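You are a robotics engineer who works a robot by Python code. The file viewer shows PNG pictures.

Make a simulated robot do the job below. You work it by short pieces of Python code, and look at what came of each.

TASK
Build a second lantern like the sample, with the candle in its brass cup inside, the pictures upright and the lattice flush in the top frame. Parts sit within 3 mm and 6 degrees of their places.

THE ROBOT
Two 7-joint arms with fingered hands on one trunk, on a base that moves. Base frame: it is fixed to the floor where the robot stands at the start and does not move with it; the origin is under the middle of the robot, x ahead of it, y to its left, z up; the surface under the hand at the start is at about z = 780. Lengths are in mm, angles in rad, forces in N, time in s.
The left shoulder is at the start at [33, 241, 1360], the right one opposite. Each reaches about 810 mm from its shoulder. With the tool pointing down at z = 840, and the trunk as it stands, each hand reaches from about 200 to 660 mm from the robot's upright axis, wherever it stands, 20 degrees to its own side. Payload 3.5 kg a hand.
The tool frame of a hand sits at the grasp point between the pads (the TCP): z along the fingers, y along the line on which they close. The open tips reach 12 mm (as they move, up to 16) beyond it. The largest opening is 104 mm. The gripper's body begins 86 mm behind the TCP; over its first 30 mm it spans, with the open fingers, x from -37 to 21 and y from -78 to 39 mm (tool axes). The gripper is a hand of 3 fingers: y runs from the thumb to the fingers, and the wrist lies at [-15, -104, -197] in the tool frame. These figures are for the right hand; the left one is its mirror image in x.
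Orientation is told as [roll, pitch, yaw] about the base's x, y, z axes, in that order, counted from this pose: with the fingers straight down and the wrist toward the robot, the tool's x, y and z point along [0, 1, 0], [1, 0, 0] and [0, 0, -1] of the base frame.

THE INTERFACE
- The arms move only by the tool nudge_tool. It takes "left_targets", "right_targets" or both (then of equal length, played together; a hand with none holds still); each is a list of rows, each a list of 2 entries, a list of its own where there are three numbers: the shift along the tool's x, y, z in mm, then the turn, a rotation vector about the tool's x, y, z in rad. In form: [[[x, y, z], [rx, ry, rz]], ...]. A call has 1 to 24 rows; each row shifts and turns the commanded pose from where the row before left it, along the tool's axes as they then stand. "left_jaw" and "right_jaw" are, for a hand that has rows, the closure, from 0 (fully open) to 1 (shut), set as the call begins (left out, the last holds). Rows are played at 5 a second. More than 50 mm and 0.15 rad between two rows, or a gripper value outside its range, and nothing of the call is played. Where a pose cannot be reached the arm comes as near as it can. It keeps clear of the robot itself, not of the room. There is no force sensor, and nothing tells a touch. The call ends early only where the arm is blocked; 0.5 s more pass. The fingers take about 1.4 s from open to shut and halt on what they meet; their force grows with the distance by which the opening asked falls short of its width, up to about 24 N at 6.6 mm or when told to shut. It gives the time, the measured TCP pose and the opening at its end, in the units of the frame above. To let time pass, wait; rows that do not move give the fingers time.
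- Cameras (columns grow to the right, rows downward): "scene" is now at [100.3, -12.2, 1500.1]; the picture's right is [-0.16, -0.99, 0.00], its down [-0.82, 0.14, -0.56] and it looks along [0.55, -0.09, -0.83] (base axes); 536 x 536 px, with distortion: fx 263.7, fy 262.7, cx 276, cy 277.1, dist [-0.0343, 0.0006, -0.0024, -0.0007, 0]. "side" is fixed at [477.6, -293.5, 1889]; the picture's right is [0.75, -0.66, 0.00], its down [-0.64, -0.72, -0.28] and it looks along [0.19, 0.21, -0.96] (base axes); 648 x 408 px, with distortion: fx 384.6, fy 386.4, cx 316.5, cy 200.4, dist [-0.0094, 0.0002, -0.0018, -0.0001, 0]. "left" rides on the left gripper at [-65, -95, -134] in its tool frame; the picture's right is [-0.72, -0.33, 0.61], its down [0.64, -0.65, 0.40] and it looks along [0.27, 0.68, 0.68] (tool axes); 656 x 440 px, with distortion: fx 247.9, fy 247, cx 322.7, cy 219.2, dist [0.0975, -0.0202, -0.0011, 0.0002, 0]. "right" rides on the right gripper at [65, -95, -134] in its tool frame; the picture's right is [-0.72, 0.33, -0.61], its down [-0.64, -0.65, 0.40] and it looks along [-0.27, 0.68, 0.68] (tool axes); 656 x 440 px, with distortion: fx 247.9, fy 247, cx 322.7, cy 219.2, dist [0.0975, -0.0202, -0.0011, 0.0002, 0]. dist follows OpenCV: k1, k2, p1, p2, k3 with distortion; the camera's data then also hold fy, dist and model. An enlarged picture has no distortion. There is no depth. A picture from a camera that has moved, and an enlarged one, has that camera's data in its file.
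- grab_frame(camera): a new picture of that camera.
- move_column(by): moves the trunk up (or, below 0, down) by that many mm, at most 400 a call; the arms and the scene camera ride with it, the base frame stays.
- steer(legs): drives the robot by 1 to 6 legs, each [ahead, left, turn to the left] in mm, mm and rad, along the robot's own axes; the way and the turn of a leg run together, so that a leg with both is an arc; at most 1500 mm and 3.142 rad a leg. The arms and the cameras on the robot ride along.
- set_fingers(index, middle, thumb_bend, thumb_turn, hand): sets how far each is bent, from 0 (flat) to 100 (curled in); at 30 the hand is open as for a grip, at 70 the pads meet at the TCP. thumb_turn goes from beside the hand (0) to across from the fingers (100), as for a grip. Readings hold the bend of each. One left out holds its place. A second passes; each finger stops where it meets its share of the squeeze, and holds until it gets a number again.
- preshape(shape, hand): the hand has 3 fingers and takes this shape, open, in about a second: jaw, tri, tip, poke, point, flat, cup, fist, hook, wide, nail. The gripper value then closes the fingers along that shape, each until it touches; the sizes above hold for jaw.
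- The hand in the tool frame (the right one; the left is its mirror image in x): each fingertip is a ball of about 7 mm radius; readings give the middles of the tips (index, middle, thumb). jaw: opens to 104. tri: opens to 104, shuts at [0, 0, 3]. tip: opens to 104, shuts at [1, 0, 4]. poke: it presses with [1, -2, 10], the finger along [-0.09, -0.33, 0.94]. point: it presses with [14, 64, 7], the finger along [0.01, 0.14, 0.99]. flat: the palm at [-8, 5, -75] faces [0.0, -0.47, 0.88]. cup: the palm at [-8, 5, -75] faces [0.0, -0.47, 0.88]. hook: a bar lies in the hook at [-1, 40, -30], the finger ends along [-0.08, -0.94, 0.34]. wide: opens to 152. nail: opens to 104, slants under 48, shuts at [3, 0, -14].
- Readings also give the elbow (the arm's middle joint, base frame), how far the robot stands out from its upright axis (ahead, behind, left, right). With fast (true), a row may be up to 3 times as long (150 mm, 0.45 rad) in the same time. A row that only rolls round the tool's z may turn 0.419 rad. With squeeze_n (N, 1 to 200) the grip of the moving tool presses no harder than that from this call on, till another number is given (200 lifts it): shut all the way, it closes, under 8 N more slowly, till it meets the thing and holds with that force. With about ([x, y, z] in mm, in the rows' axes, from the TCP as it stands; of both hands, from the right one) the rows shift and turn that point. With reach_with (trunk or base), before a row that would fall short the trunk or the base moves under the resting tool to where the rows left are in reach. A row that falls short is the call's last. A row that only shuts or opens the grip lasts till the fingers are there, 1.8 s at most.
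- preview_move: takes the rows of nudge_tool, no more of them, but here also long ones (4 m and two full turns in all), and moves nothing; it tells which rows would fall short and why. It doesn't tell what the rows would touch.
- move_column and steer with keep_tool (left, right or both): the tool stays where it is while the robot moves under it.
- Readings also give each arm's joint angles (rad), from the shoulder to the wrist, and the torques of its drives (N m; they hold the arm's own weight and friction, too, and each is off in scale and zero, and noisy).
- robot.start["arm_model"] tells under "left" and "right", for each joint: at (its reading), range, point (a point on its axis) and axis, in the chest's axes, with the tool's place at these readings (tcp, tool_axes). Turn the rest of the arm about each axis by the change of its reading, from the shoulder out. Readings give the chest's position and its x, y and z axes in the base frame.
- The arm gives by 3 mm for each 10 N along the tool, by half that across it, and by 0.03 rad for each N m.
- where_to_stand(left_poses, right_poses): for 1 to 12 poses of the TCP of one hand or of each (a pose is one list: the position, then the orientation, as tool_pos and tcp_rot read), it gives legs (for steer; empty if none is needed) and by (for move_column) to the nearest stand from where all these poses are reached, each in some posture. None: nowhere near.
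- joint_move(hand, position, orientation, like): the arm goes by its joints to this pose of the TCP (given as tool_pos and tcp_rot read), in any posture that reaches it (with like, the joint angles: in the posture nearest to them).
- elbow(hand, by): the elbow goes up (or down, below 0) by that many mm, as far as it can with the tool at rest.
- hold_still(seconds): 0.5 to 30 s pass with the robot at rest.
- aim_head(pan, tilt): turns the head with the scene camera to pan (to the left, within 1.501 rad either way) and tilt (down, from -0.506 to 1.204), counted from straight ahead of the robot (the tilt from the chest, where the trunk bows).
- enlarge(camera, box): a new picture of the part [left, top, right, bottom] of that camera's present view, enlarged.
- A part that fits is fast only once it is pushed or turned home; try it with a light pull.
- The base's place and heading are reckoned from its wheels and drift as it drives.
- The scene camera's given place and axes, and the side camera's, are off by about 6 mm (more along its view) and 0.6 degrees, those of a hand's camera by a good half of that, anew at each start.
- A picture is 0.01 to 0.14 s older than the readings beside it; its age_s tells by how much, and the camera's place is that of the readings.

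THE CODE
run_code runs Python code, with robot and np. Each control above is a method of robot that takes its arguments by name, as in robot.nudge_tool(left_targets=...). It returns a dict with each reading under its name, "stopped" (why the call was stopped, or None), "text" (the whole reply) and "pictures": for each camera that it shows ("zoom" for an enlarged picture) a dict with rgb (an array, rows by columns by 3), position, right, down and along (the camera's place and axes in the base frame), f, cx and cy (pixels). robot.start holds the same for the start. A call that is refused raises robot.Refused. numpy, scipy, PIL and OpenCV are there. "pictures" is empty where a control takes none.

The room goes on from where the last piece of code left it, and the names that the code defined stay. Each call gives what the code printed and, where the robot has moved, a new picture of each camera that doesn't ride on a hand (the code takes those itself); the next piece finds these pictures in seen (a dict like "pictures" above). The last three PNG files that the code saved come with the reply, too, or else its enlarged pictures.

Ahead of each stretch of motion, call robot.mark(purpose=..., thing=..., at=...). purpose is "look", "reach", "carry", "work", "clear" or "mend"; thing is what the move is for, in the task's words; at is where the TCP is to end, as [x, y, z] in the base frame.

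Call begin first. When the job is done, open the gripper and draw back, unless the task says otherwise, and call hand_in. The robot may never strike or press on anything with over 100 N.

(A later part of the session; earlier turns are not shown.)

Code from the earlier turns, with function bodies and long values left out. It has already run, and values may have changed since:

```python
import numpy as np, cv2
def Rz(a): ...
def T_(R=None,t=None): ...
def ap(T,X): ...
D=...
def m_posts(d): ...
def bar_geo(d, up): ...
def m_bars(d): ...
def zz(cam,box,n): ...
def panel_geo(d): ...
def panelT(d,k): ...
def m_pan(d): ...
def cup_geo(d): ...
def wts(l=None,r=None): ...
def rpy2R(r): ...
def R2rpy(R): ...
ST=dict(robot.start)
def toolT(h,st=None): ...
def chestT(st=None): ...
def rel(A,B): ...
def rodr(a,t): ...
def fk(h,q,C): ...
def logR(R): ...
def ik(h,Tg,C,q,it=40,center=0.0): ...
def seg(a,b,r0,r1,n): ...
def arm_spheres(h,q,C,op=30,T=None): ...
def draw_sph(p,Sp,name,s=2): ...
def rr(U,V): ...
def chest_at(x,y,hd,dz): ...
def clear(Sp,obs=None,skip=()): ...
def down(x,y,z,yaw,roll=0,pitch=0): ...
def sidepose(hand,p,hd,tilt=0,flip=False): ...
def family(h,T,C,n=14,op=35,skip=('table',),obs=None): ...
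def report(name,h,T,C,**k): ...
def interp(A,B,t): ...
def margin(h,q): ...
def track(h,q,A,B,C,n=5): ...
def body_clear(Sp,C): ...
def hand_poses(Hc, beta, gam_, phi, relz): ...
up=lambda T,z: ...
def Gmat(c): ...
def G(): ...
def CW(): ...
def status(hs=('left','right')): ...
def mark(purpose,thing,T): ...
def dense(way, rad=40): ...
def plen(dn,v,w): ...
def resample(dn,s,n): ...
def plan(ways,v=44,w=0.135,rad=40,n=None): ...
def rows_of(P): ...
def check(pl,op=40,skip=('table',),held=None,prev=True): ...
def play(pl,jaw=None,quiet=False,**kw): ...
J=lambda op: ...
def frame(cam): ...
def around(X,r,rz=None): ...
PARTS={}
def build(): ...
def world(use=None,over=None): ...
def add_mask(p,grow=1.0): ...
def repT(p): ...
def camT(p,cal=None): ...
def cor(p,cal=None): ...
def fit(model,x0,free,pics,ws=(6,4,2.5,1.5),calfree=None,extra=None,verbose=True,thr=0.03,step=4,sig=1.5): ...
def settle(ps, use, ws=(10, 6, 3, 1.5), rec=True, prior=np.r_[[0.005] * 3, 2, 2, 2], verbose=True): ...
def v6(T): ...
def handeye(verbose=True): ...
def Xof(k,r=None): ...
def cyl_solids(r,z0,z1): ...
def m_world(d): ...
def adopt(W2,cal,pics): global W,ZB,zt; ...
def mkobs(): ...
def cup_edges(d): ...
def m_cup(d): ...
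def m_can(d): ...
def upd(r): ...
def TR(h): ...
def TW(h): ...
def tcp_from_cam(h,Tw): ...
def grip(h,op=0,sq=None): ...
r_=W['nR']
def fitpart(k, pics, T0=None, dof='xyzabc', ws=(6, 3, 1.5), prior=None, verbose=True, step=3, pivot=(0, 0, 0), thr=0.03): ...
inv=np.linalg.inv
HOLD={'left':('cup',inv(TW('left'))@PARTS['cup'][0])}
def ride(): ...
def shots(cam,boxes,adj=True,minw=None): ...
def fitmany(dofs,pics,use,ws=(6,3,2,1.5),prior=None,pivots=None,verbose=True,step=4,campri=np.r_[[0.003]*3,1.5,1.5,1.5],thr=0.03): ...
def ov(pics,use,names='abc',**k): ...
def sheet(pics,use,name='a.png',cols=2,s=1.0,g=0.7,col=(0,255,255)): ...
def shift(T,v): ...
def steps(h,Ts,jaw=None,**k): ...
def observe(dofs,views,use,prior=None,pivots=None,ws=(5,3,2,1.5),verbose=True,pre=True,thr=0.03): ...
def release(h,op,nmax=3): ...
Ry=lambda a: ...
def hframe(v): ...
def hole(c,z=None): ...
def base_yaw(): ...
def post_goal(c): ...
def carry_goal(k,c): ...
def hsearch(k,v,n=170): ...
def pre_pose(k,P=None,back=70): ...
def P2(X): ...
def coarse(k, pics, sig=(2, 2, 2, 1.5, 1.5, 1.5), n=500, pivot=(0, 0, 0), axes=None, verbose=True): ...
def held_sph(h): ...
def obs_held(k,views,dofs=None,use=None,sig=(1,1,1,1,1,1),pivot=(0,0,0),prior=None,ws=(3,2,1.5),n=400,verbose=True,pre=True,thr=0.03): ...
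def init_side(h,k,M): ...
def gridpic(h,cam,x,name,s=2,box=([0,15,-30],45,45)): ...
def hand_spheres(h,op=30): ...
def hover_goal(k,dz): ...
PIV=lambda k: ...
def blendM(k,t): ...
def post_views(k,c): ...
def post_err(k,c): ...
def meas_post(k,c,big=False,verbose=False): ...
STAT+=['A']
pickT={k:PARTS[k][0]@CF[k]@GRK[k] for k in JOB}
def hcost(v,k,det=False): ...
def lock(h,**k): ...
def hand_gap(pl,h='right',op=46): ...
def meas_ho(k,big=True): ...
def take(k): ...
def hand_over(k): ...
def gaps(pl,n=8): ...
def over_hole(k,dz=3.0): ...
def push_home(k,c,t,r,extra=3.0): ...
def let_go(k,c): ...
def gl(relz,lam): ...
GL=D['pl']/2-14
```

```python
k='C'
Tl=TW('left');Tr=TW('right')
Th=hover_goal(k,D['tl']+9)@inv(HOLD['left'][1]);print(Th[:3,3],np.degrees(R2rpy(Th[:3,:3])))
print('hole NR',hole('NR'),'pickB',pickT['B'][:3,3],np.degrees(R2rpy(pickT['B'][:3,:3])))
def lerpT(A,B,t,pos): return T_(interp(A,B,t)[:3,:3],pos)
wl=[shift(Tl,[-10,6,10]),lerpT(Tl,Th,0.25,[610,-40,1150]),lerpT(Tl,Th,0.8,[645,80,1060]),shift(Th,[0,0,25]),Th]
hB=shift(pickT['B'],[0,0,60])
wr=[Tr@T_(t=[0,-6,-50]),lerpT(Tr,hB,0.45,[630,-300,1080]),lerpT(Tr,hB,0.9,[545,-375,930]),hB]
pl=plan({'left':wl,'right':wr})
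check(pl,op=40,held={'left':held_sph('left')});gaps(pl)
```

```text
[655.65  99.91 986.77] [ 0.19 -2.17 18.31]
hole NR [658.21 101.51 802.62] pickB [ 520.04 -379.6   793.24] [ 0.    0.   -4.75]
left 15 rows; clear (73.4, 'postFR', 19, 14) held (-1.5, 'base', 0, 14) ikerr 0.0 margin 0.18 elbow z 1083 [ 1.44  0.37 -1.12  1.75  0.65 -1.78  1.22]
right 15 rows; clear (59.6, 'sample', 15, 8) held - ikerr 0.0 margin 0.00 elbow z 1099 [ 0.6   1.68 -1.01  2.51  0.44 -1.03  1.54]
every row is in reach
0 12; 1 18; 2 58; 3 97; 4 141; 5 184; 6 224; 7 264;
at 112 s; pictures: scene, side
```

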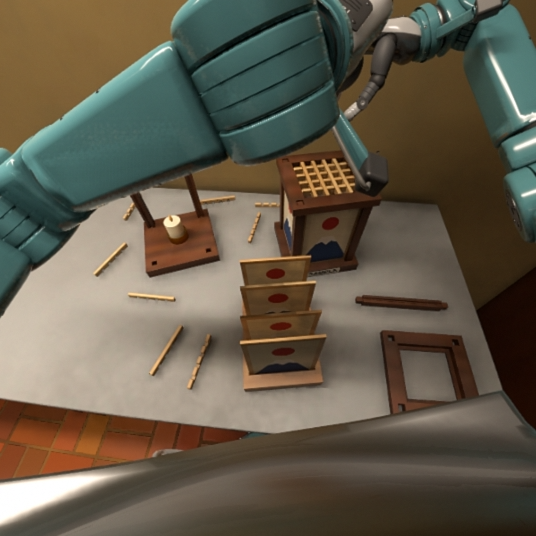

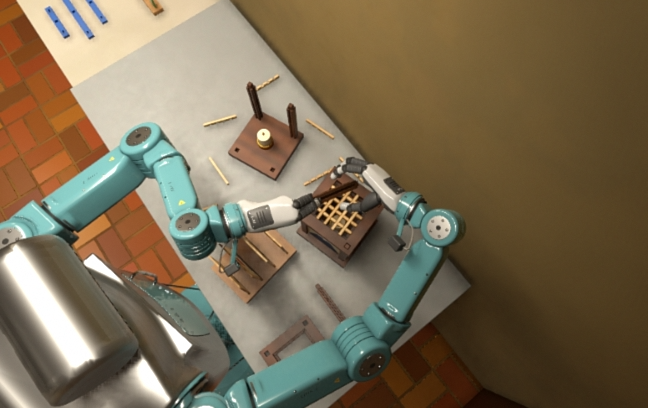

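```python
def rowinfo(pl,h,op=40,held=None,skip=('table',)):
    C=CW();q=np.array(ST[h+'_joint angles'])
    for i,T in enumerate(pl[h][1:]):
        q,e=ik(h,T,C,q,it=14,center=0.03);s=''
        if held is not None:
            Sp=held.copy();Sp[:,:3]=ap(T,Sp[:,:3]);s=clear(Sp,skip=skip)
        print(i,T[:3,3].round(),'m %.2f'%margin(h,q),q,clear(arm_spheres(h,q,C,op,T),skip=skip),s)
wr=[Tr@T_(t=[0,-6,-50]),lerpT(Tr,hB,0.45,[655,-320,1060]),lerpT(Tr,hB,0.9,[580,-385,915]),hB]
pl=plan({'left':wl,'right':wr})
rowinfo(pl,'right');rowinfo(pl,'left',18,held_sph('left'))
```

```text
0 [ 693. -157. 1134.] m 0.36 [ 1.49  0.53 -0.59  0.92  2.01 -1.65 -0.32] (72.4, 'wall', 0) 
1 [ 702. -185. 1145.] m 0.31 [ 1.55  0.56 -0.6   0.86  2.   -1.69 -0.32] (69.6, 'wall', 0) 
2 [ 694. -214. 1130.] m 0.39 [ 1.45  0.7  -0.59  1.08  1.98 -1.62 -0.22] (96.3, 'wall', 0) 
3 [ 684. -241. 1112.] m 0.46 [ 1.37  0.83 -0.58  1.27  1.95 -1.54 -0.13] (108.3, 'sample', 33) 
4 [ 674. -267. 1095.] m 0.53 [ 1.28  0.96 -0.56  1.42  1.92 -1.47 -0.06] (93.6, 'sample', 24) 
5 [ 665. -294. 1077.] m 0.61 [ 1.2   1.08 -0.55  1.55  1.88 -1.4   0.01] (84.3, 'sample', 24) 
6 [ 654. -317. 1057.] m 0.70 [ 1.1   1.21 -0.54  1.68  1.85 -1.31  0.08] (78.8, 'sample', 15) 
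7 [ 641. -332. 1033.] m 0.69 [ 0.98  1.35 -0.54  1.82  1.79 -1.17  0.17] (71.9, 'sample', 15) 
8 [ 627. -344. 1006.] m 0.55 [ 0.87  1.48 -0.56  1.96  1.7  -1.02  0.3 ] (72.4, 'sample', 15) 
9 [ 613. -356.  979.] m 0.43 [ 0.79  1.6  -0.6   2.08  1.56 -0.89  0.48] (83.0, 'sample', 15) 
10 [ 599. -368.  952.] m 0.32 [ 0.73  1.68 -0.66  2.19  1.33 -0.82  0.72] (96.4, 'sample', 15) 
11 [ 583. -380.  923.] m 0.22 [ 0.67  1.72 -0.73  2.29  1.06 -0.82  1.  ] (110.7, 'sample', 13) 
12 [ 557. -383.  892.] m 0.11 [ 0.63  1.73 -0.83  2.4   0.76 -0.88  1.29] (116.2, 'frame', 33) 
13 [ 533. -381.  867.] m 0.04 [ 0.59  1.7  -0.92  2.48  0.54 -0.97  1.47] (81.1, 'frame', 33) 
14 [ 520. -380.  853.] m 0.00 [ 0.56  1.68 -0.96  2.51  0.44 -1.03  1.55] (62.6, 'frame', 33) 
0 [ 602. -129. 1184.] m 0.41 [ 1.61  0.01 -1.14  2.02  0.23 -1.54  0.78] (174.1, 'sample', 33) (63.9, 'sample', 0)
1 [ 603. -104. 1177.] m 0.41 [ 1.6   0.05 -1.12  2.06  0.26 -1.6   0.8 ] (166.9, 'sample', 33) (50.4, 'sample', 0)
2 [ 606.  -76. 1165.] m 0.36 [ 1.58  0.11 -1.1   2.09  0.3  -1.65  0.83] (156.8, 'sample', 33) (31.9, 'sample', 0)
3 [ 609.  -50. 1153.] m 0.31 [ 1.56  0.16 -1.08  2.11  0.34 -1.69  0.86] (150.0, 'sample', 33) (20.0, 'sample', 0)
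4 [ 614.  -28. 1140.] m 0.28 [ 1.54  0.19 -1.06  2.11  0.37 -1.73  0.9 ] (145.6, 'sample', 33) (33.7, 'sample', 0)
5 [ 619.  -10. 1127.] m 0.25 [ 1.53  0.22 -1.05  2.09  0.4  -1.76  0.93] (142.2, 'sample', 33) (54.2, 'sample', 0)
6 [ 624.    8. 1114.] m 0.22 [ 1.52  0.24 -1.04  2.06  0.44 -1.78  0.97] (141.1, 'sample', 33) (73.7, 'sample', 0)
7 [ 629.   25. 1101.] m 0.20 [ 1.51  0.27 -1.04  2.03  0.47 -1.8   1.  ] (142.0, 'sample', 15) (92.6, 'sample', 0)
8 [ 634.   42. 1088.] m 0.19 [ 1.51  0.3  -1.03  2.    0.51 -1.82  1.03] (143.9, 'sample', 15) (101.8, 'postFR', 0)
9 [ 639.   60. 1075.] m 0.18 [ 1.5   0.32 -1.03  1.96  0.55 -1.82  1.06] (148.9, 'sample', 15) (84.0, 'candle', 0)
10 [ 644.   75. 1061.] m 0.18 [ 1.49  0.34 -1.03  1.91  0.59 -1.83  1.09] (136.0, 'postFR', 24) (66.8, 'candle', 0)
11 [ 648.   86. 1044.] m 0.18 [ 1.49  0.35 -1.04  1.85  0.62 -1.83  1.13] (120.3, 'postFR', 23) (57.0, 'base', 0)
12 [ 653.   94. 1024.] m 0.18 [ 1.47  0.35 -1.06  1.79  0.65 -1.83  1.16] (102.4, 'postFR', 21) (36.1, 'base', 0)
13 [ 656.  100. 1000.] m 0.20 [ 1.45  0.35 -1.09  1.74  0.65 -1.8   1.2 ] (84.4, 'postFR', 19) (12.2, 'base', 0)
14 [656. 100. 987.] m 0.23 [ 1.44  0.37 -1.12  1.75  0.65 -1.78  1.22] (78.8, 'postFR', 19) (-1.5, 'base', 0)
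at 112 s; pictures: none, as the robot has not moved
```

```python
hB=shift(pickT['B'],[0,0,42])
wl=[shift(Tl,[-10,6,10]),lerpT(Tl,Th,0.2,[610,-40,1160]),lerpT(Tl,Th,0.8,[645,80,1065]),shift(Th,[0,0,25]),Th]
wr=[Tr@T_(t=[0,-6,-50]),lerpT(Tr,hB,0.45,[655,-320,1060]),lerpT(Tr,hB,0.9,[575,-385,900]),hB]
pl=plan({'left':wl,'right':wr})
check(pl,op=40,held={'left':held_sph('left')})
mark('carry','post',Th);play(pl,jaw={'right':J(44)})
t,r,K=meas_post(k,'NR',True)
```

```text
left 15 rows; clear (73.4, 'postFR', 19, 14) held (-1.5, 'base', 0, 14) ikerr 0.0 margin 0.17 elbow z 1084 [ 1.44  0.37 -1.12  1.75  0.65 -1.77  1.22]
right 15 rows; clear (49.2, 'frame', 33, 14) held - ikerr 0.0 margin 0.04 elbow z 1097 [ 0.52  1.64 -0.99  2.48  0.37 -1.03  1.57]
every row is in reach
left at [655.05 100.21 987.86] [-0.02 -2.47 18.41] err [-0.6   0.3   1.09] [-0.11 -0.35  0.09] open 11.6 elb [401.4, 280.9, 1056.7]
right at [ 519.3  -379.19  833.63] [ 0.15 -0.13 -4.79] err [-0.74  0.41 -1.61] [ 0.14 -0.14 -0.04] open 43.7 elb [291.8, -602.2, 1162.3]
fit med 0.20 n 8634 [[-0.7, 11.2, 4.1], [9.0, -3.1, -59.1], [0.0, -13.3, 2.9]]
C tip-hole [-1.99  7.23  8.61] rot err [2.37 0.42 0.99] top off [-0.56 -0.42 22.2 ]
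at 116 s; pictures: scene, side, a.png
```

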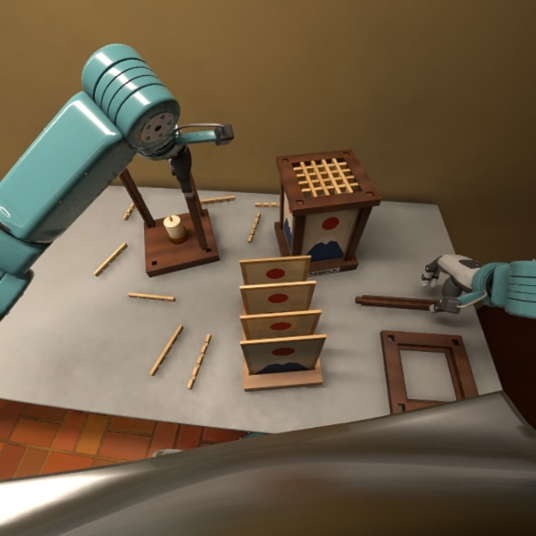

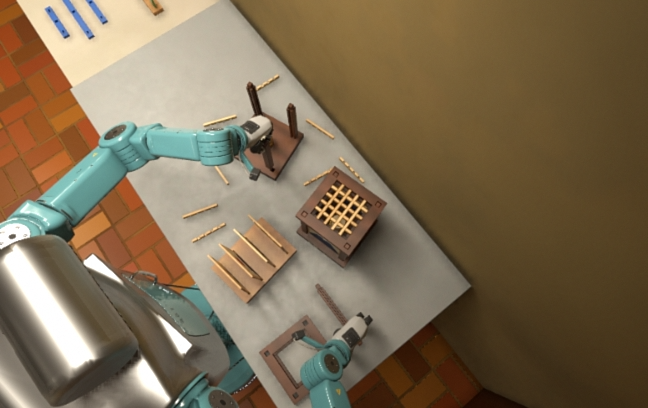

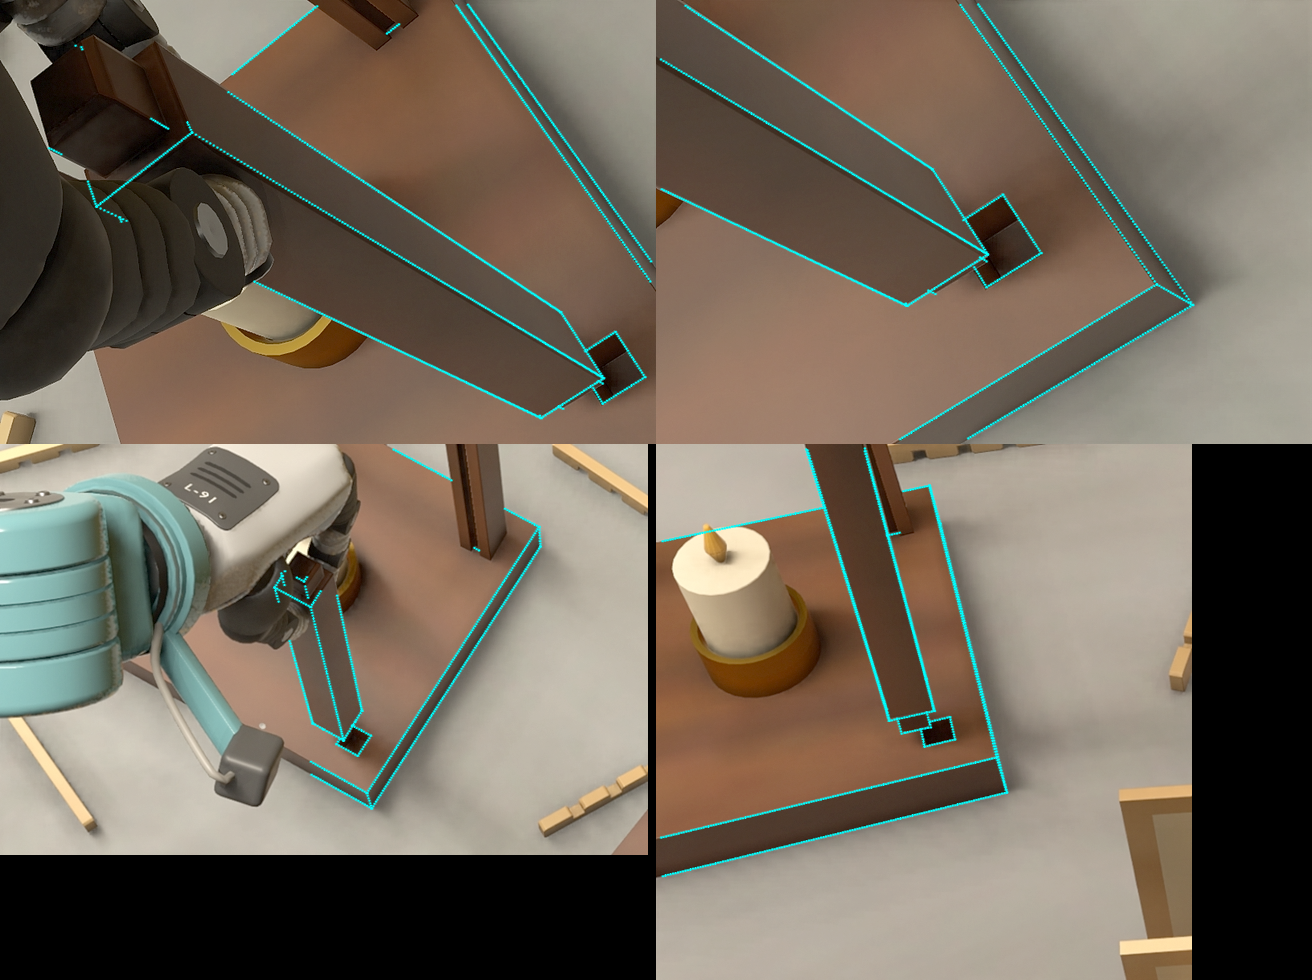

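```python
over_hole(k)
t,r,K=meas_post(k,'NR')
```

```text
left 1 rows; clear (76.4, 'postFR', 19, 0) held - ikerr 0.0 margin 0.21 elbow z 1049 [ 1.31  0.34 -0.96  1.77  0.54 -1.8   1.12]
left at [656.45  99.11 981.06] [-2.32 -1.84 17.67] err [ 0.4  -1.07 -0.76] [0.03 0.36 0.17] open 11.2 elb [394.4, 288.8, 1050.4]
fit med 0.21 n 8314 [[-0.7, 11.2, 4.1], [9.3, -3.0, -52.9], [0.0, -13.3, 2.9]]
C tip-hole [-2.86  8.42  2.68] rot err [ 2.64  1.12 -0.35] top off [ 0.71 -0.1  16.21]
at 117 s; pictures: scene, side, a.png
```

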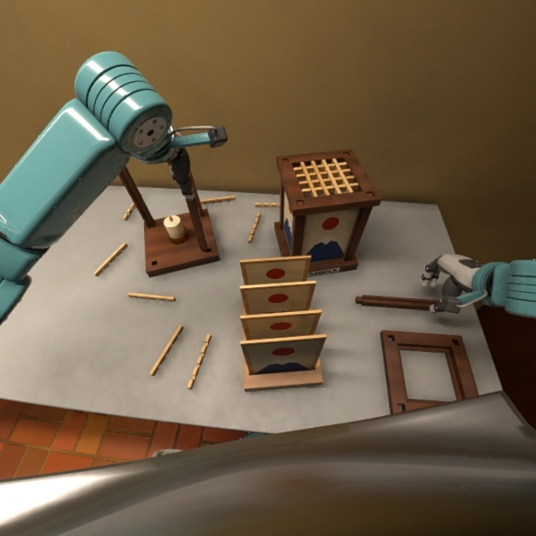

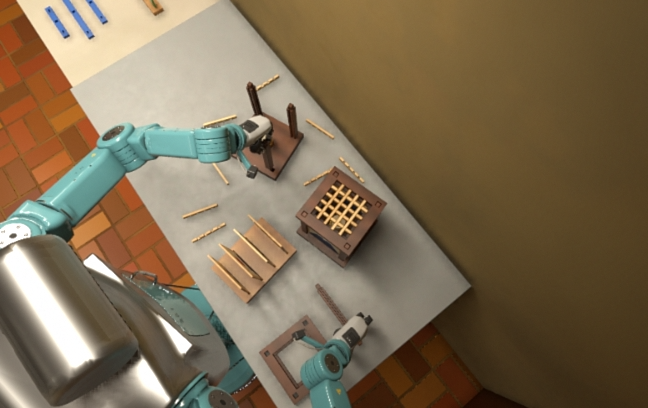

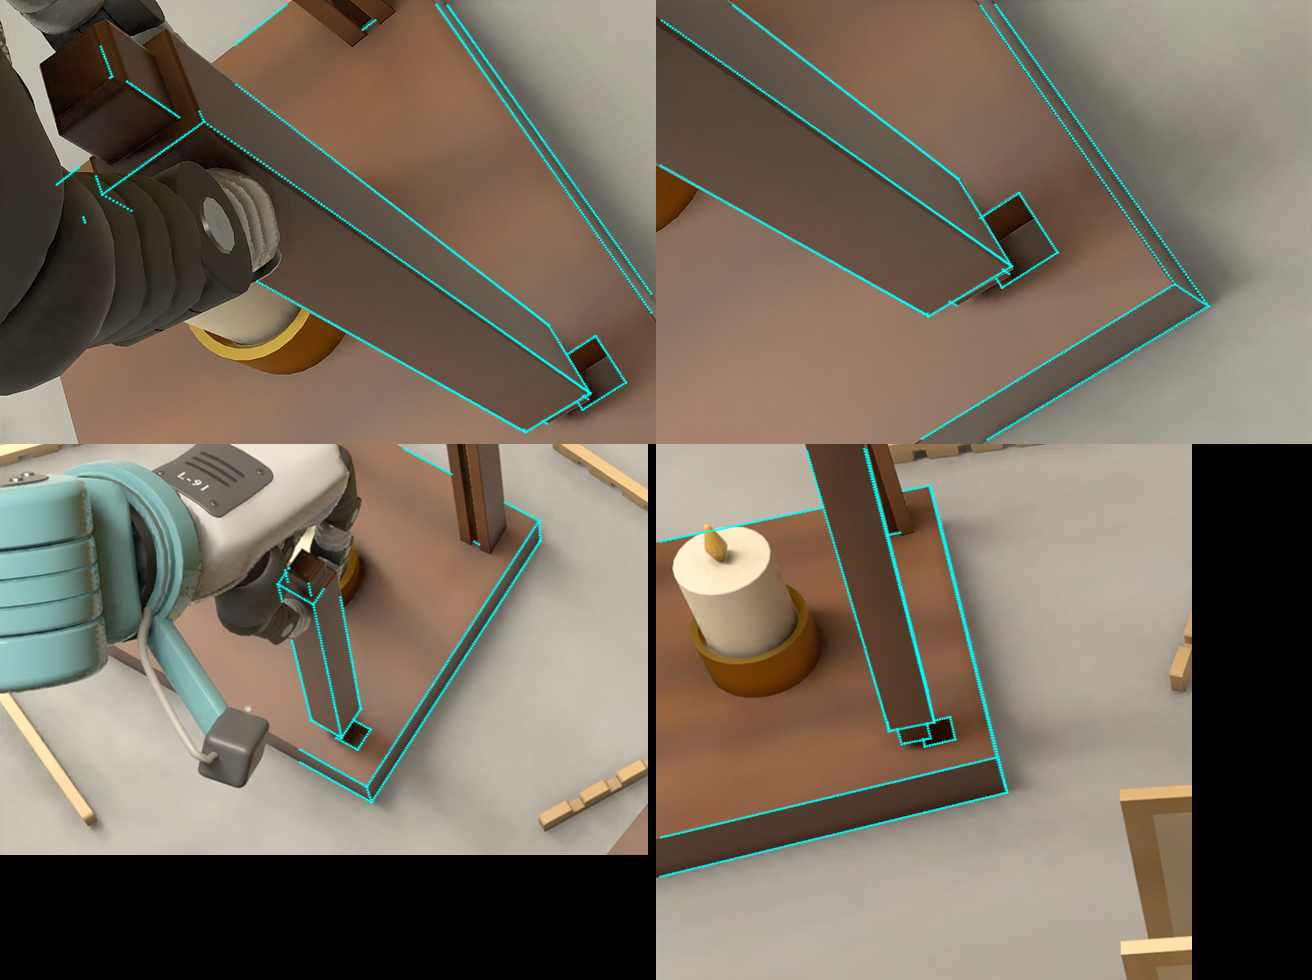

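```python
Ta=shift(TW('left'),[-t[0],-t[1],0.3])
mark('carry','post',Ta);steps('left',[interp(TW('left'),Ta,0.6),Ta])
t,r,K=meas_post(k,'NR')
```

```text
left at [659.63  93.4  979.96] [-2.37 -2.06 17.67] err [ 0.16  0.88 -1.98] [0.12 0.01 0.06] open 12.6 elb [398.5, 280.5, 1047.3]
fit med 0.20 n 8547 [[-0.4, 13.4, 3.8], [9.4, -3.7, -51.2], [0.0, -13.3, 2.9]]
C tip-hole [1.74 7.26 1.8 ] rot err [4.74 0.78 0.96] top off [ 4.38 -8.02 14.9 ]
at 117 s; pictures: scene, side, a.png
```

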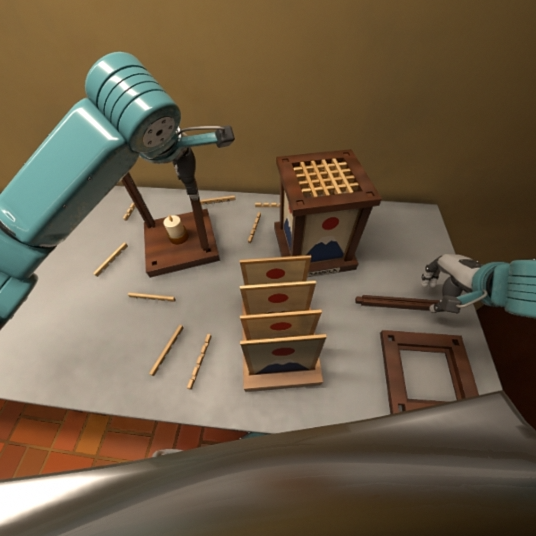

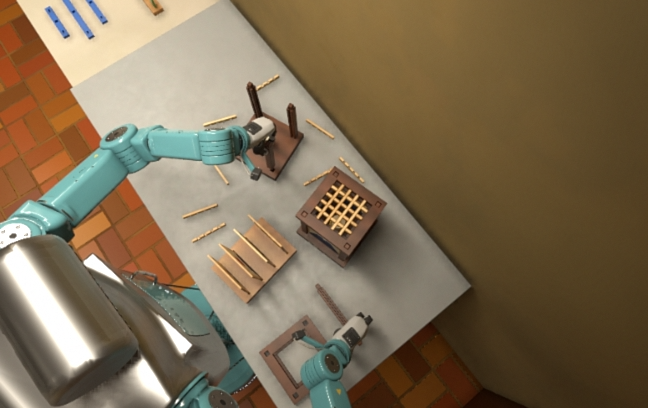

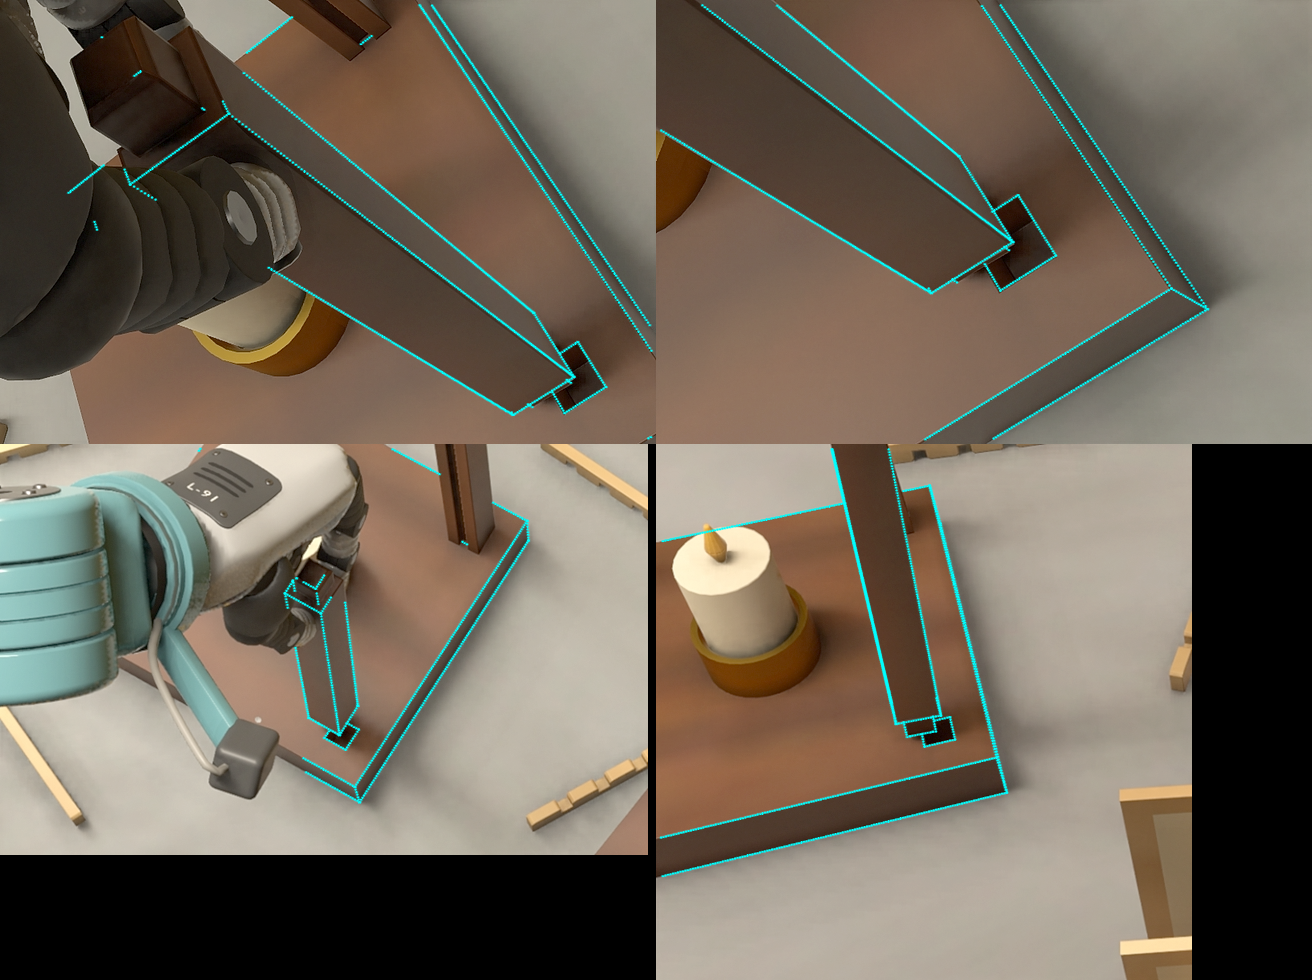

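```python
print(ST['left_bend'],ST['left_fingertips'],ST['left_opening'])
Tl=TW('left')
P1=shots('left',[around(ap(Tl,[0,5,-20]),30,35)],adj=False)+shots('side',[around(ap(Tl,[0,0,-10]),35,35)],adj=False)+shots('scene',[around(ap(Tl,[0,0,-10]),35,35)],adj=False)+shots('right',[around(ap(Tl,[0,0,-10]),35,35)],adj=False)+shots('scene',[around(hole('NR'),15,15)],adj=False)+shots('right',[around(hole('NR'),15,15)],adj=False)
sheet(P1,None,g=0.55)
print((inv(Tl)@PARTS[k][0]@T_(t=[0,0,GL]))[:3])
```

```text
[65.0, 96.0, 65.0, 100.0] [[-0.4, 13.4, 3.8], [9.4, -3.7, -51.2], [0.0, -13.3, 2.9]] 12.6
[[ 0.02  0.99 -0.12  0.94]
 [ 1.   -0.02  0.03  2.48]
 [ 0.02 -0.12 -0.99  5.22]]
at 117 s; pictures: a.png
```

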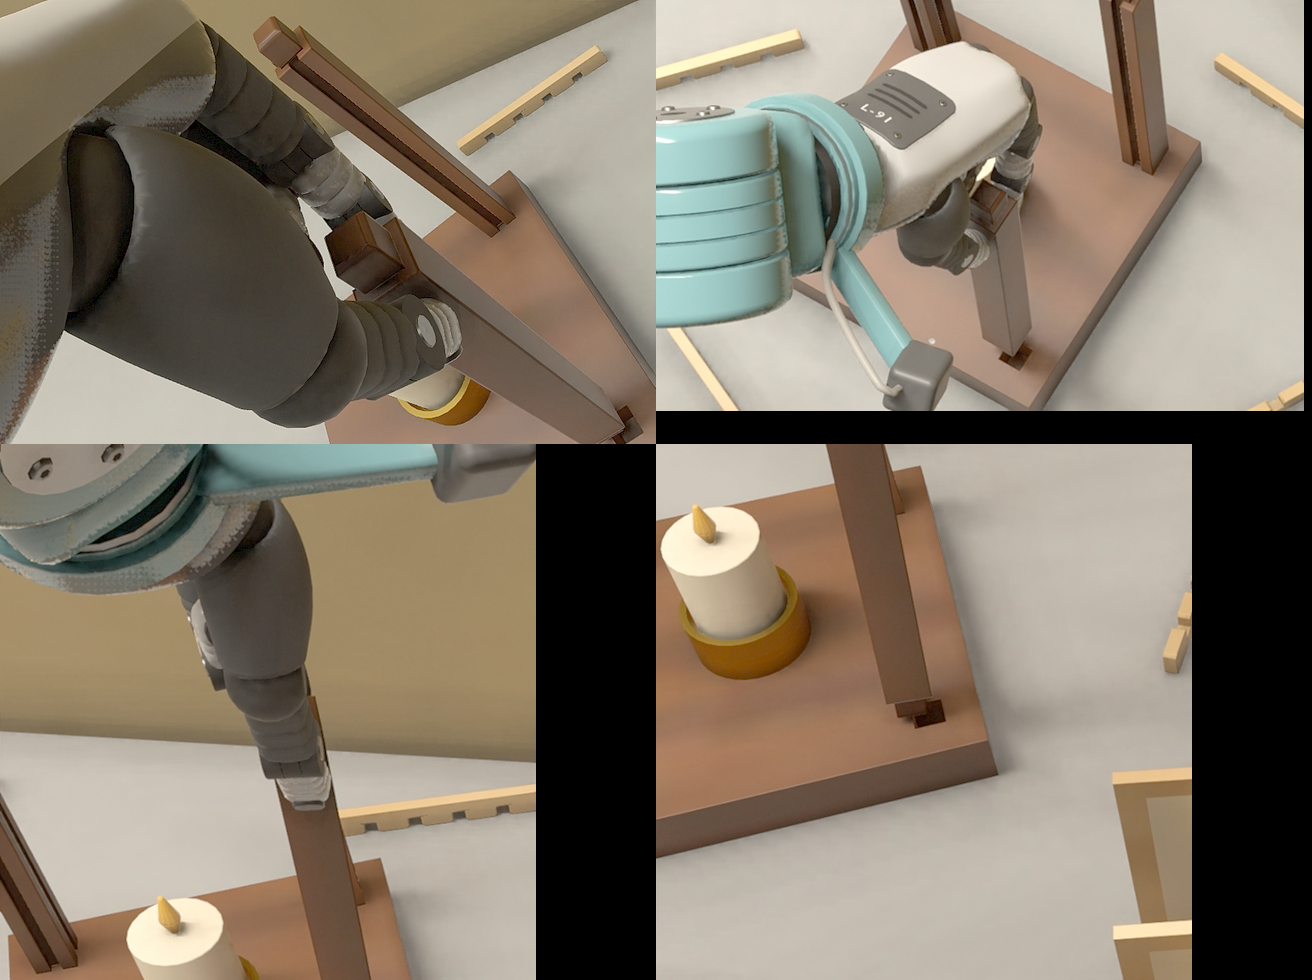

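```python
Th=hover_goal(k,D['tl']+3.5)@inv(HOLD['left'][1]);T0=TW('left');print(Th[:3,3],np.degrees(R2rpy(Th[:3,:3])))
Ts=[shift(T0,[0,0,1.0])]+[interp(shift(T0,[0,0,1.0]),Th,s) for s in (0.15,0.5,0.85,1)]
mark('carry','post',Th);steps('left',Ts,jaw=J(5))
print(ST['left_bend'])
t,r,K=meas_post(k,'NR',True)
```

```text
[655.76 100.56 982.41] [-7.08 -1.5  16.77]
left at [656.25  99.51 982.16] [-7.01 -1.21 16.81] err [ 0.49 -1.05 -0.26] [-0.02  0.31  0.04] open 9.7 elb [388.8, 293.6, 1037.6]
[67.0, 100.0, 67.0, 100.0]
fit med 0.20 n 8248 [[-3.9, 11.1, 3.9], [8.3, -1.8, -58.3], [-0.7, -10.6, 2.6]]
C tip-hole [ -0.5  -13.67   4.88] rot err [-3.96  0.2  -8.52] top off [ 1.09 -0.99 18.2 ]
at 119 s; pictures: scene, side, a.png
```

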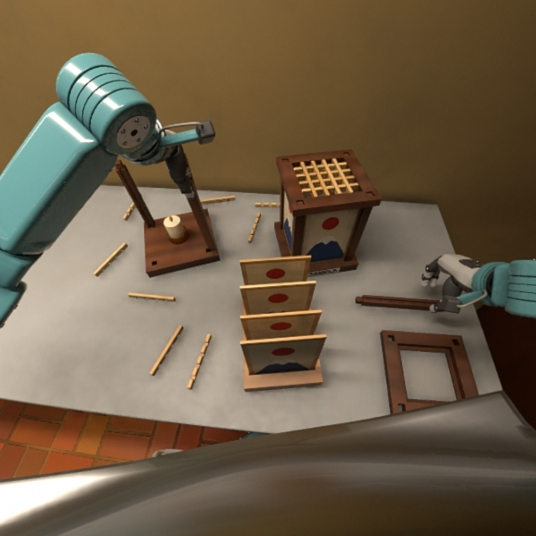

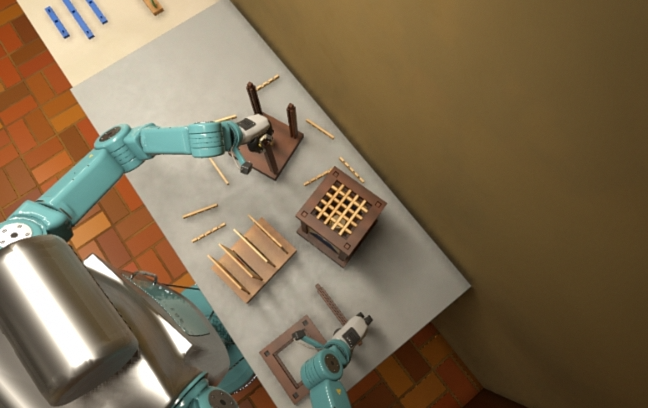

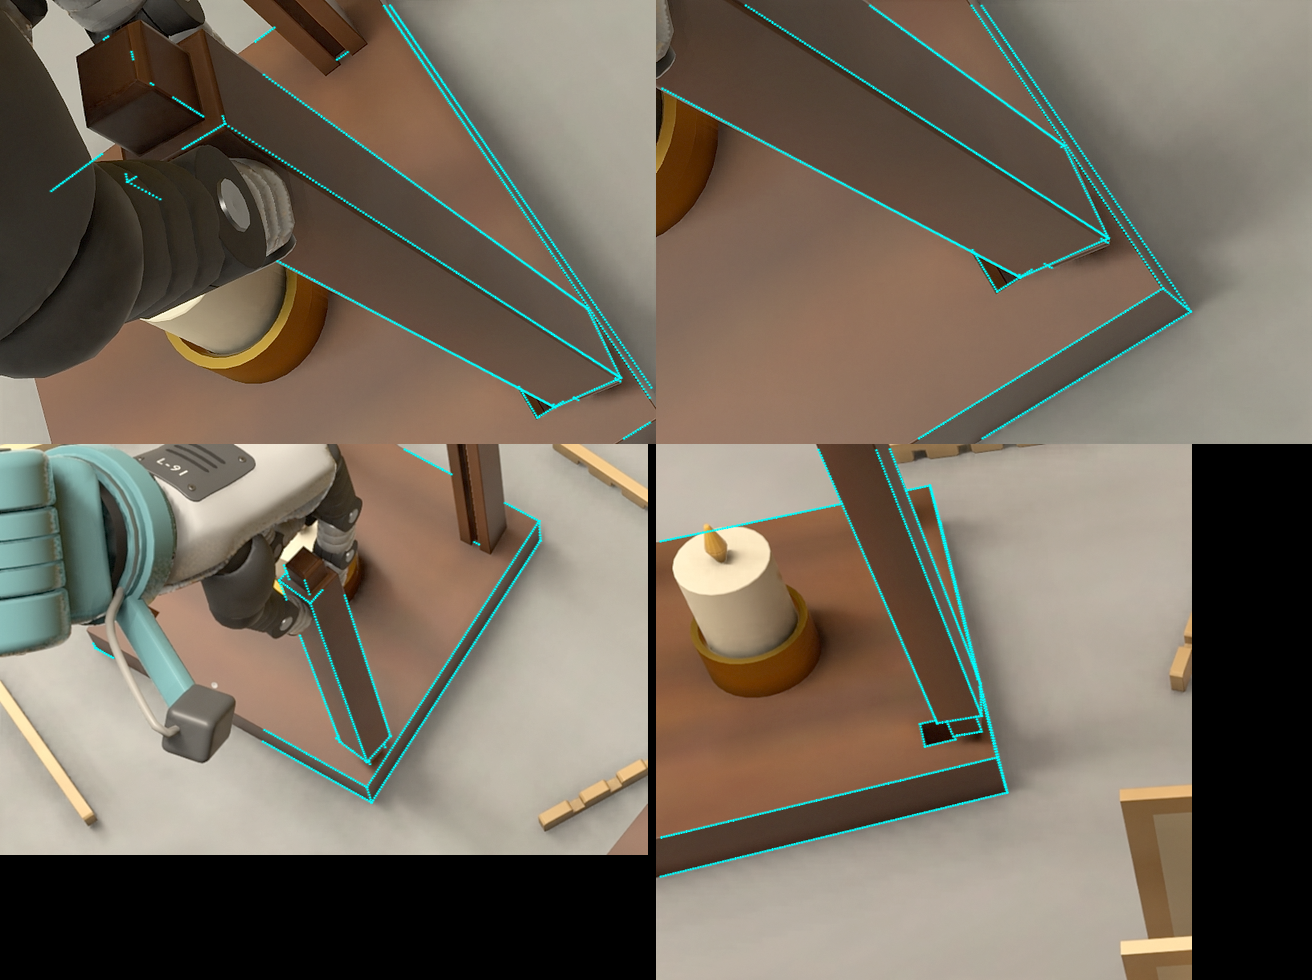

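```python
Th=hover_goal(k,D['tl']+3.5)@inv(HOLD['left'][1]);T0=TW('left');print(Th[:3,3],np.degrees(R2rpy(Th[:3,:3])))
Ts=[interp(T0,Th,s) for s in (0.3,0.75,1)]
mark('carry','post',Th);steps('left',Ts)
print(ST['left_bend'])
t,r,K=meas_post(k,'NR',True)
```

```text
[654.74 100.77 982.42] [-3.34 -3.   25.  ]
left at [656.55  99.31 982.16] [-3.46 -2.92 24.77] err [ 1.81 -1.46 -0.26] [-0.14  0.02 -0.24] open 9.8 elb [396.6, 279.5, 1044.4]
[67.0, 100.0, 66.0, 100.0]
fit med 0.24 n 8605 [[-0.5, 10.8, 4.0], [8.3, -1.8, -58.3], [-0.7, -10.6, 2.6]]
C tip-hole [-2.15  5.33  4.77] rot err [1.84 0.22 6.73] top off [-1.11 -0.57 18.43]
at 120 s; pictures: scene, side, a.png
```

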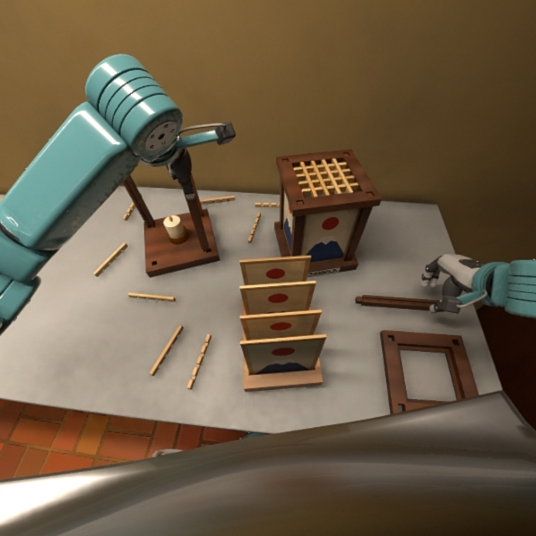

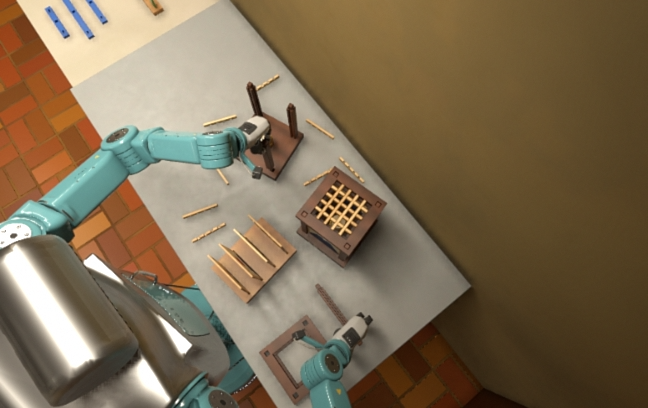

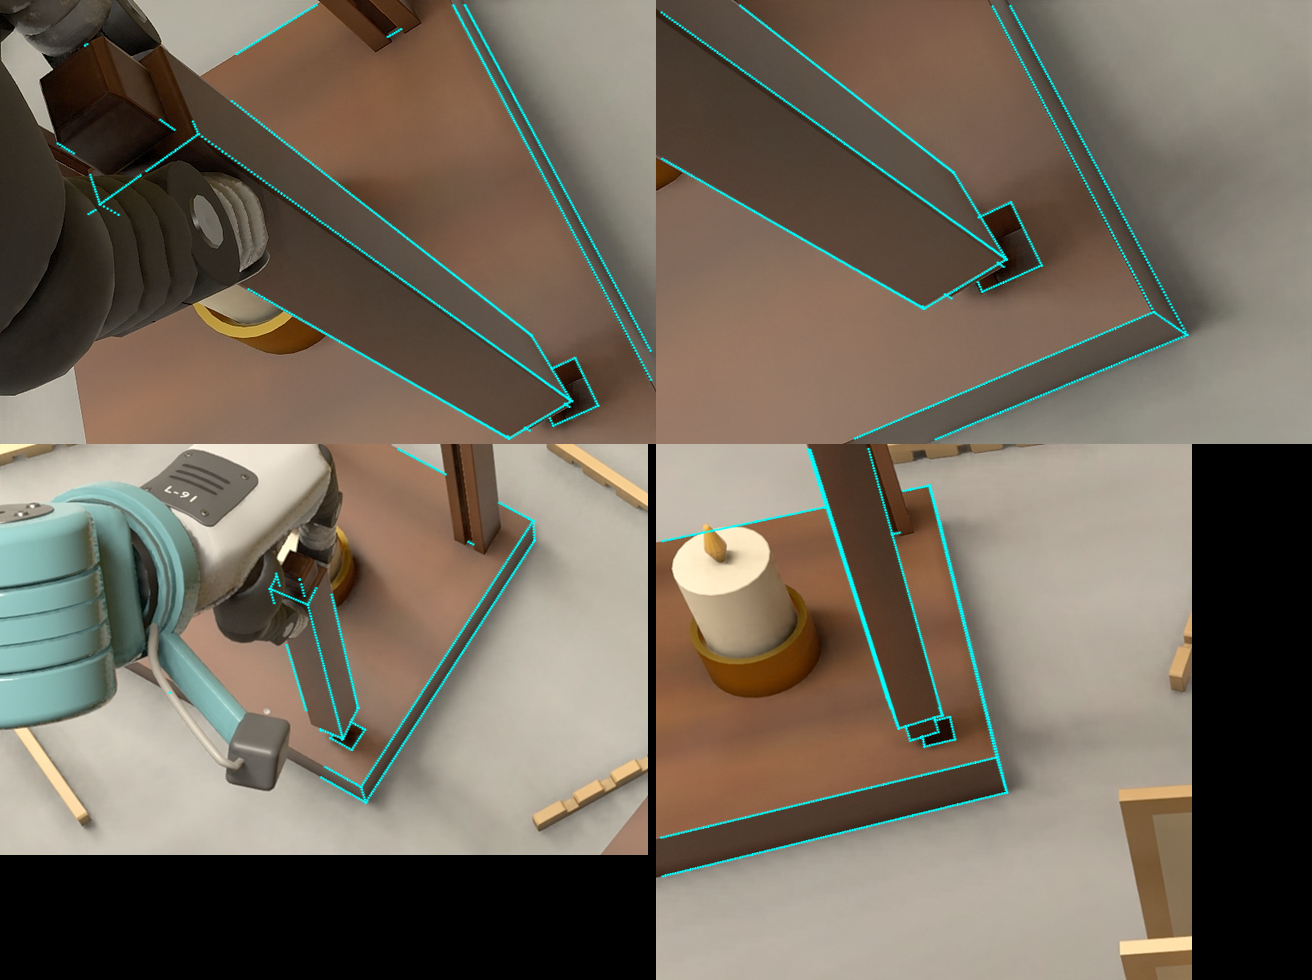

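```python
upd(robot.hold_still(seconds=1.0))
print(ST['left_bend'],ST['left_opening'])
t,r,K=meas_post(k,'NR',True)
```

```text
[68.0, 100.0, 67.0, 100.0] 9.7
fit med 0.21 n 6886 [[-9.6, 10.1, 4.0], [8.3, -1.8, -58.3], [2.4, -9.2, 1.8]]
C tip-hole [  8.8  -15.95   3.7 ] rot err [-5.15 -1.77  9.3 ] top off [ 1.77  0.13 16.62]
at 121 s; pictures: scene, side, a.png
```

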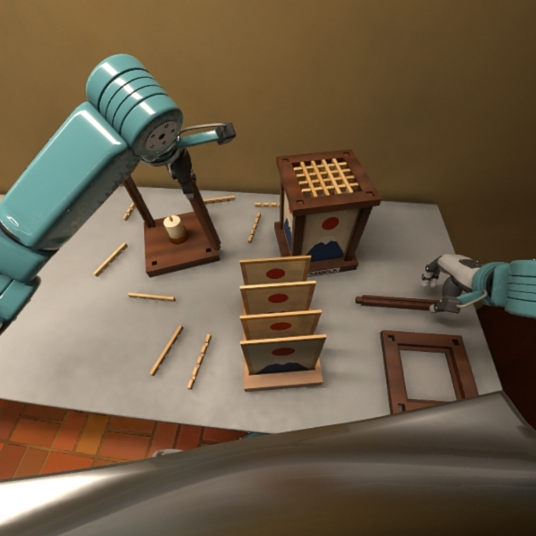

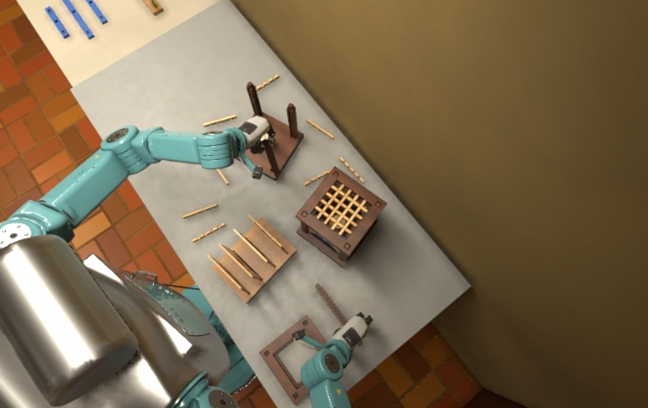

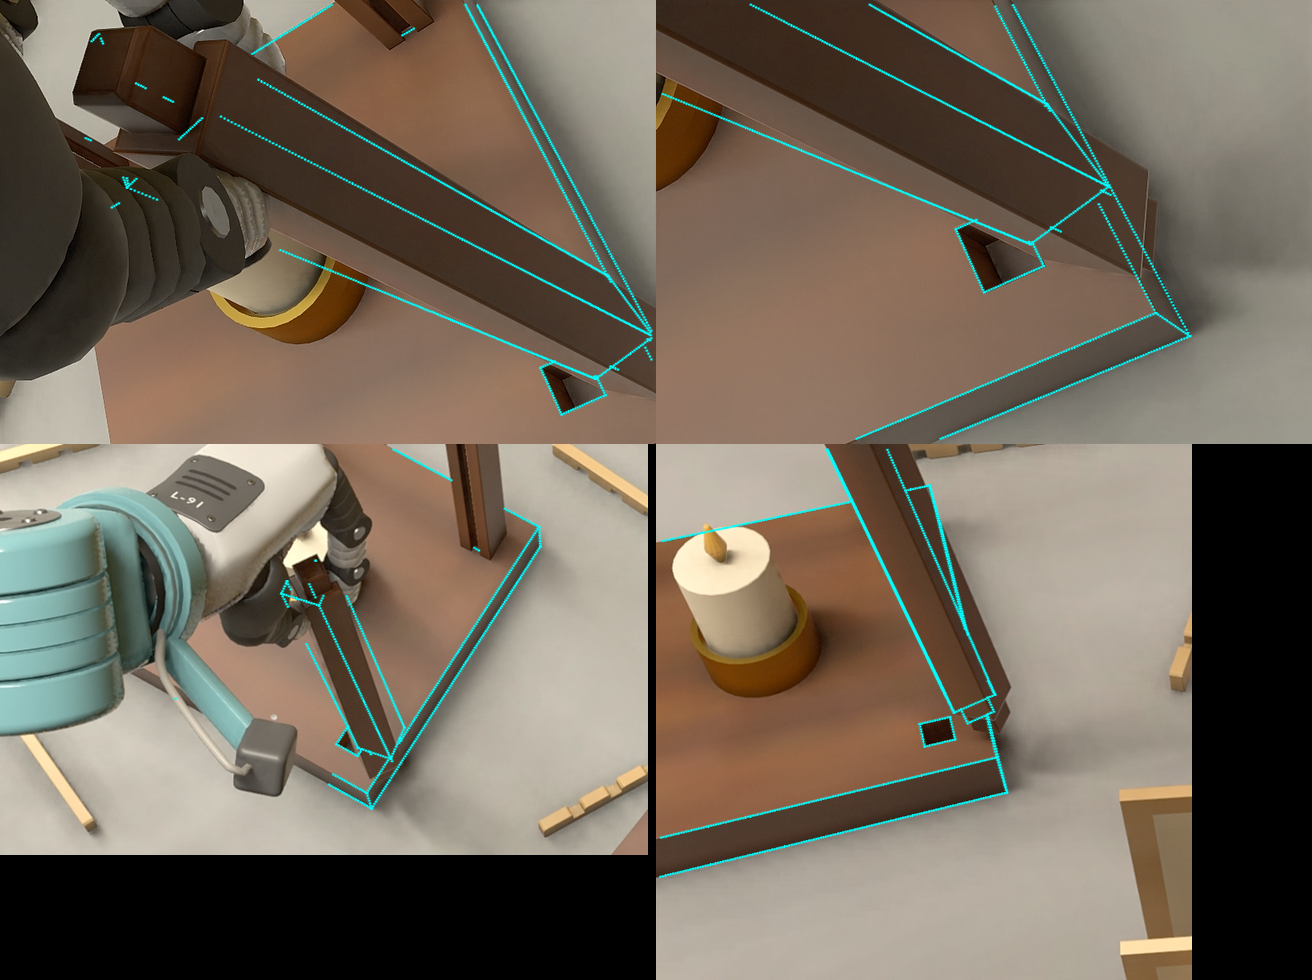

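```python
Tg0=PARTS[k][0].copy()
pv=PIV(k)
best=None
for tw in (-20,-35,-50):
    PARTS[k][0]=Tg0@T_(Rz(np.radians(tw)))
    coarse(k,K,sig=(1.5,1.5,1.5,2,2,5),pivot=pv,n=900)
    fitmany({k:'xyzabc'},K,STAT+['base'],ws=(4,2.5,1.5),prior={k:3},pivots={k:pv},verbose=False)
    print(tw,fit.med,fit.n);post_err(k,'NR')
    if best is None or fit.n>best[0]: best=(fit.n,PARTS[k][0].copy())
PARTS[k][0]=best[1];HOLD['left']=(k,inv(TW('left'))@PARTS[k][0])
s_=[p for p in K if p['cam']=='side'];c_=[p for p in K if p['cam']=='scene']
sheet([K[0],K[1],s_[1],c_[1]],[k,'base'])
print((inv(TW('left'))@PARTS[k][0]@T_(t=[0,0,GL]))[:3])
r_=robot.grab_frame(camera='left');print({a:r_[a] for a in r_ if a not in('pictures','text')})
```

```text
coarse C [-1.07 -3.34  2.2  -1.96  3.42 -9.03] score 0.169 from 0.115
-20 0.2236364270312439 6621
C tip-hole [ -1.27 -24.89   6.5 ] rot err [ -6.67  -0.62 -28.38] top off [ 2.03 -3.78 19.02]
  coarse C [ 1.07 -2.35  0.81 -2.95  2.83 -7.15] score 0.272 from 0.113
-35 0.2344128159097528 7472
C tip-hole [ -0.67 -24.62   5.98] rot err [ -6.59  -1.05 -34.74] top off [ 2.41 -3.67 18.52]
  coarse C [ 1.45 -3.95  0.85 -2.41  2.3   5.74] score 0.283 from 0.118
-50 0.24025138613954844 7479
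C tip-hole [ -0.66 -24.58   5.97] rot err [ -6.53  -1.08 -34.75] top off [ 2.26 -3.78 18.53]
Traceback (most recent call last):
  File "code111", line 12, in <module>
    sheet([K[0],K[1],s_[1],c_[1]],[k,'base'])
                     ~~^^^
IndexError: list index out of range
at 121 s; pictures: none, as the robot has not moved
```

```python
T0=TW('left');Th=down(656.0,100.3,983.0,18.3,-2.0,-2.0)
Ts=[interp(T0,Th,s) for s in (0.2,0.6,0.9,1)]
mark('mend','post',Th);steps('left',Ts,squeeze_n=6)
print(ST['left_bend'],ST['left_fingertips'],ST['left_opening'])
def refind(k,c,tws=(0,-15,-30,10),sig=(1.5,1.5,1.5,3,3,4)):
    ride();Kk=[]
    for cam,boxes in {'left':['base',around(hole(c)+[0,0,12],30,25),around(hole(c)+[0,0,100],30,100)],'side':['base',around(hole(c)+[0,0,90],30,100)],'scene':['base','sample',around(hole(c)+[0,0,90],30,100),around(hole(c)+[0,0,12],30,25)]}.items():
        Kk+=shots(cam,[Xof(b) if isinstance(b,str) else b for b in boxes])
    use=STAT+['base']
    fitmany({},[p for p in Kk if p['cam']!='side'],use,ws=(10,5,2.5),verbose=False,step=6)
    T=TW('left');best=None
    for tw in tws:
        Pn=hover_goal(k,0)@T_(Rz(np.radians(tw)));Pn[:3,3]+=ap(T,[0.5,2.5,4.5])-ap(Pn,PIV(k));PARTS[k][0]=Pn
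        coarse(k,Kk,sig=sig,pivot=PIV(k),n=900,verbose=False)
        fitmany({k:'xyzabc'},Kk,use,ws=(4,2.5,1.5),prior={k:3},pivots={k:PIV(k)},verbose=False)
        if best is None or fit.n>best[0]: best=(fit.n,PARTS[k][0].copy(),fit.med)
    PARTS[k][0]=best[1];HOLD['left']=(k,inv(TW('left'))@PARTS[k][0]);print('n',best[0],best[2])
    t,r=post_err(k,c);sheet([Kk[2],Kk[1],[p for p in Kk if p['cam']=='side'][-1],Kk[-1]],[k,'base']);return t,r,Kk
t,r,K=refind(k,'NR')
```

```text
left at [655.15 100.21 982.46] [-2.2  -1.78 18.35] err [-0.85 -0.09 -0.54] [-0.26  0.15  0.05] open 11.9 elb [397.3, 285.9, 1047.1]
[66.0, 99.0, 66.0, 100.0] [[-0.9, 11.8, 2.8], [8.1, -2.8, -56.2], [-2.0, -11.9, 2.5]] 11.9
n 9888 0.23027199628828532
C tip-hole [-4.12  4.25  4.35] rot err [1.58 1.26 4.97] top off [ 0.18 -0.66 18.  ]
at 122 s; pictures: scene, side, a.png
```

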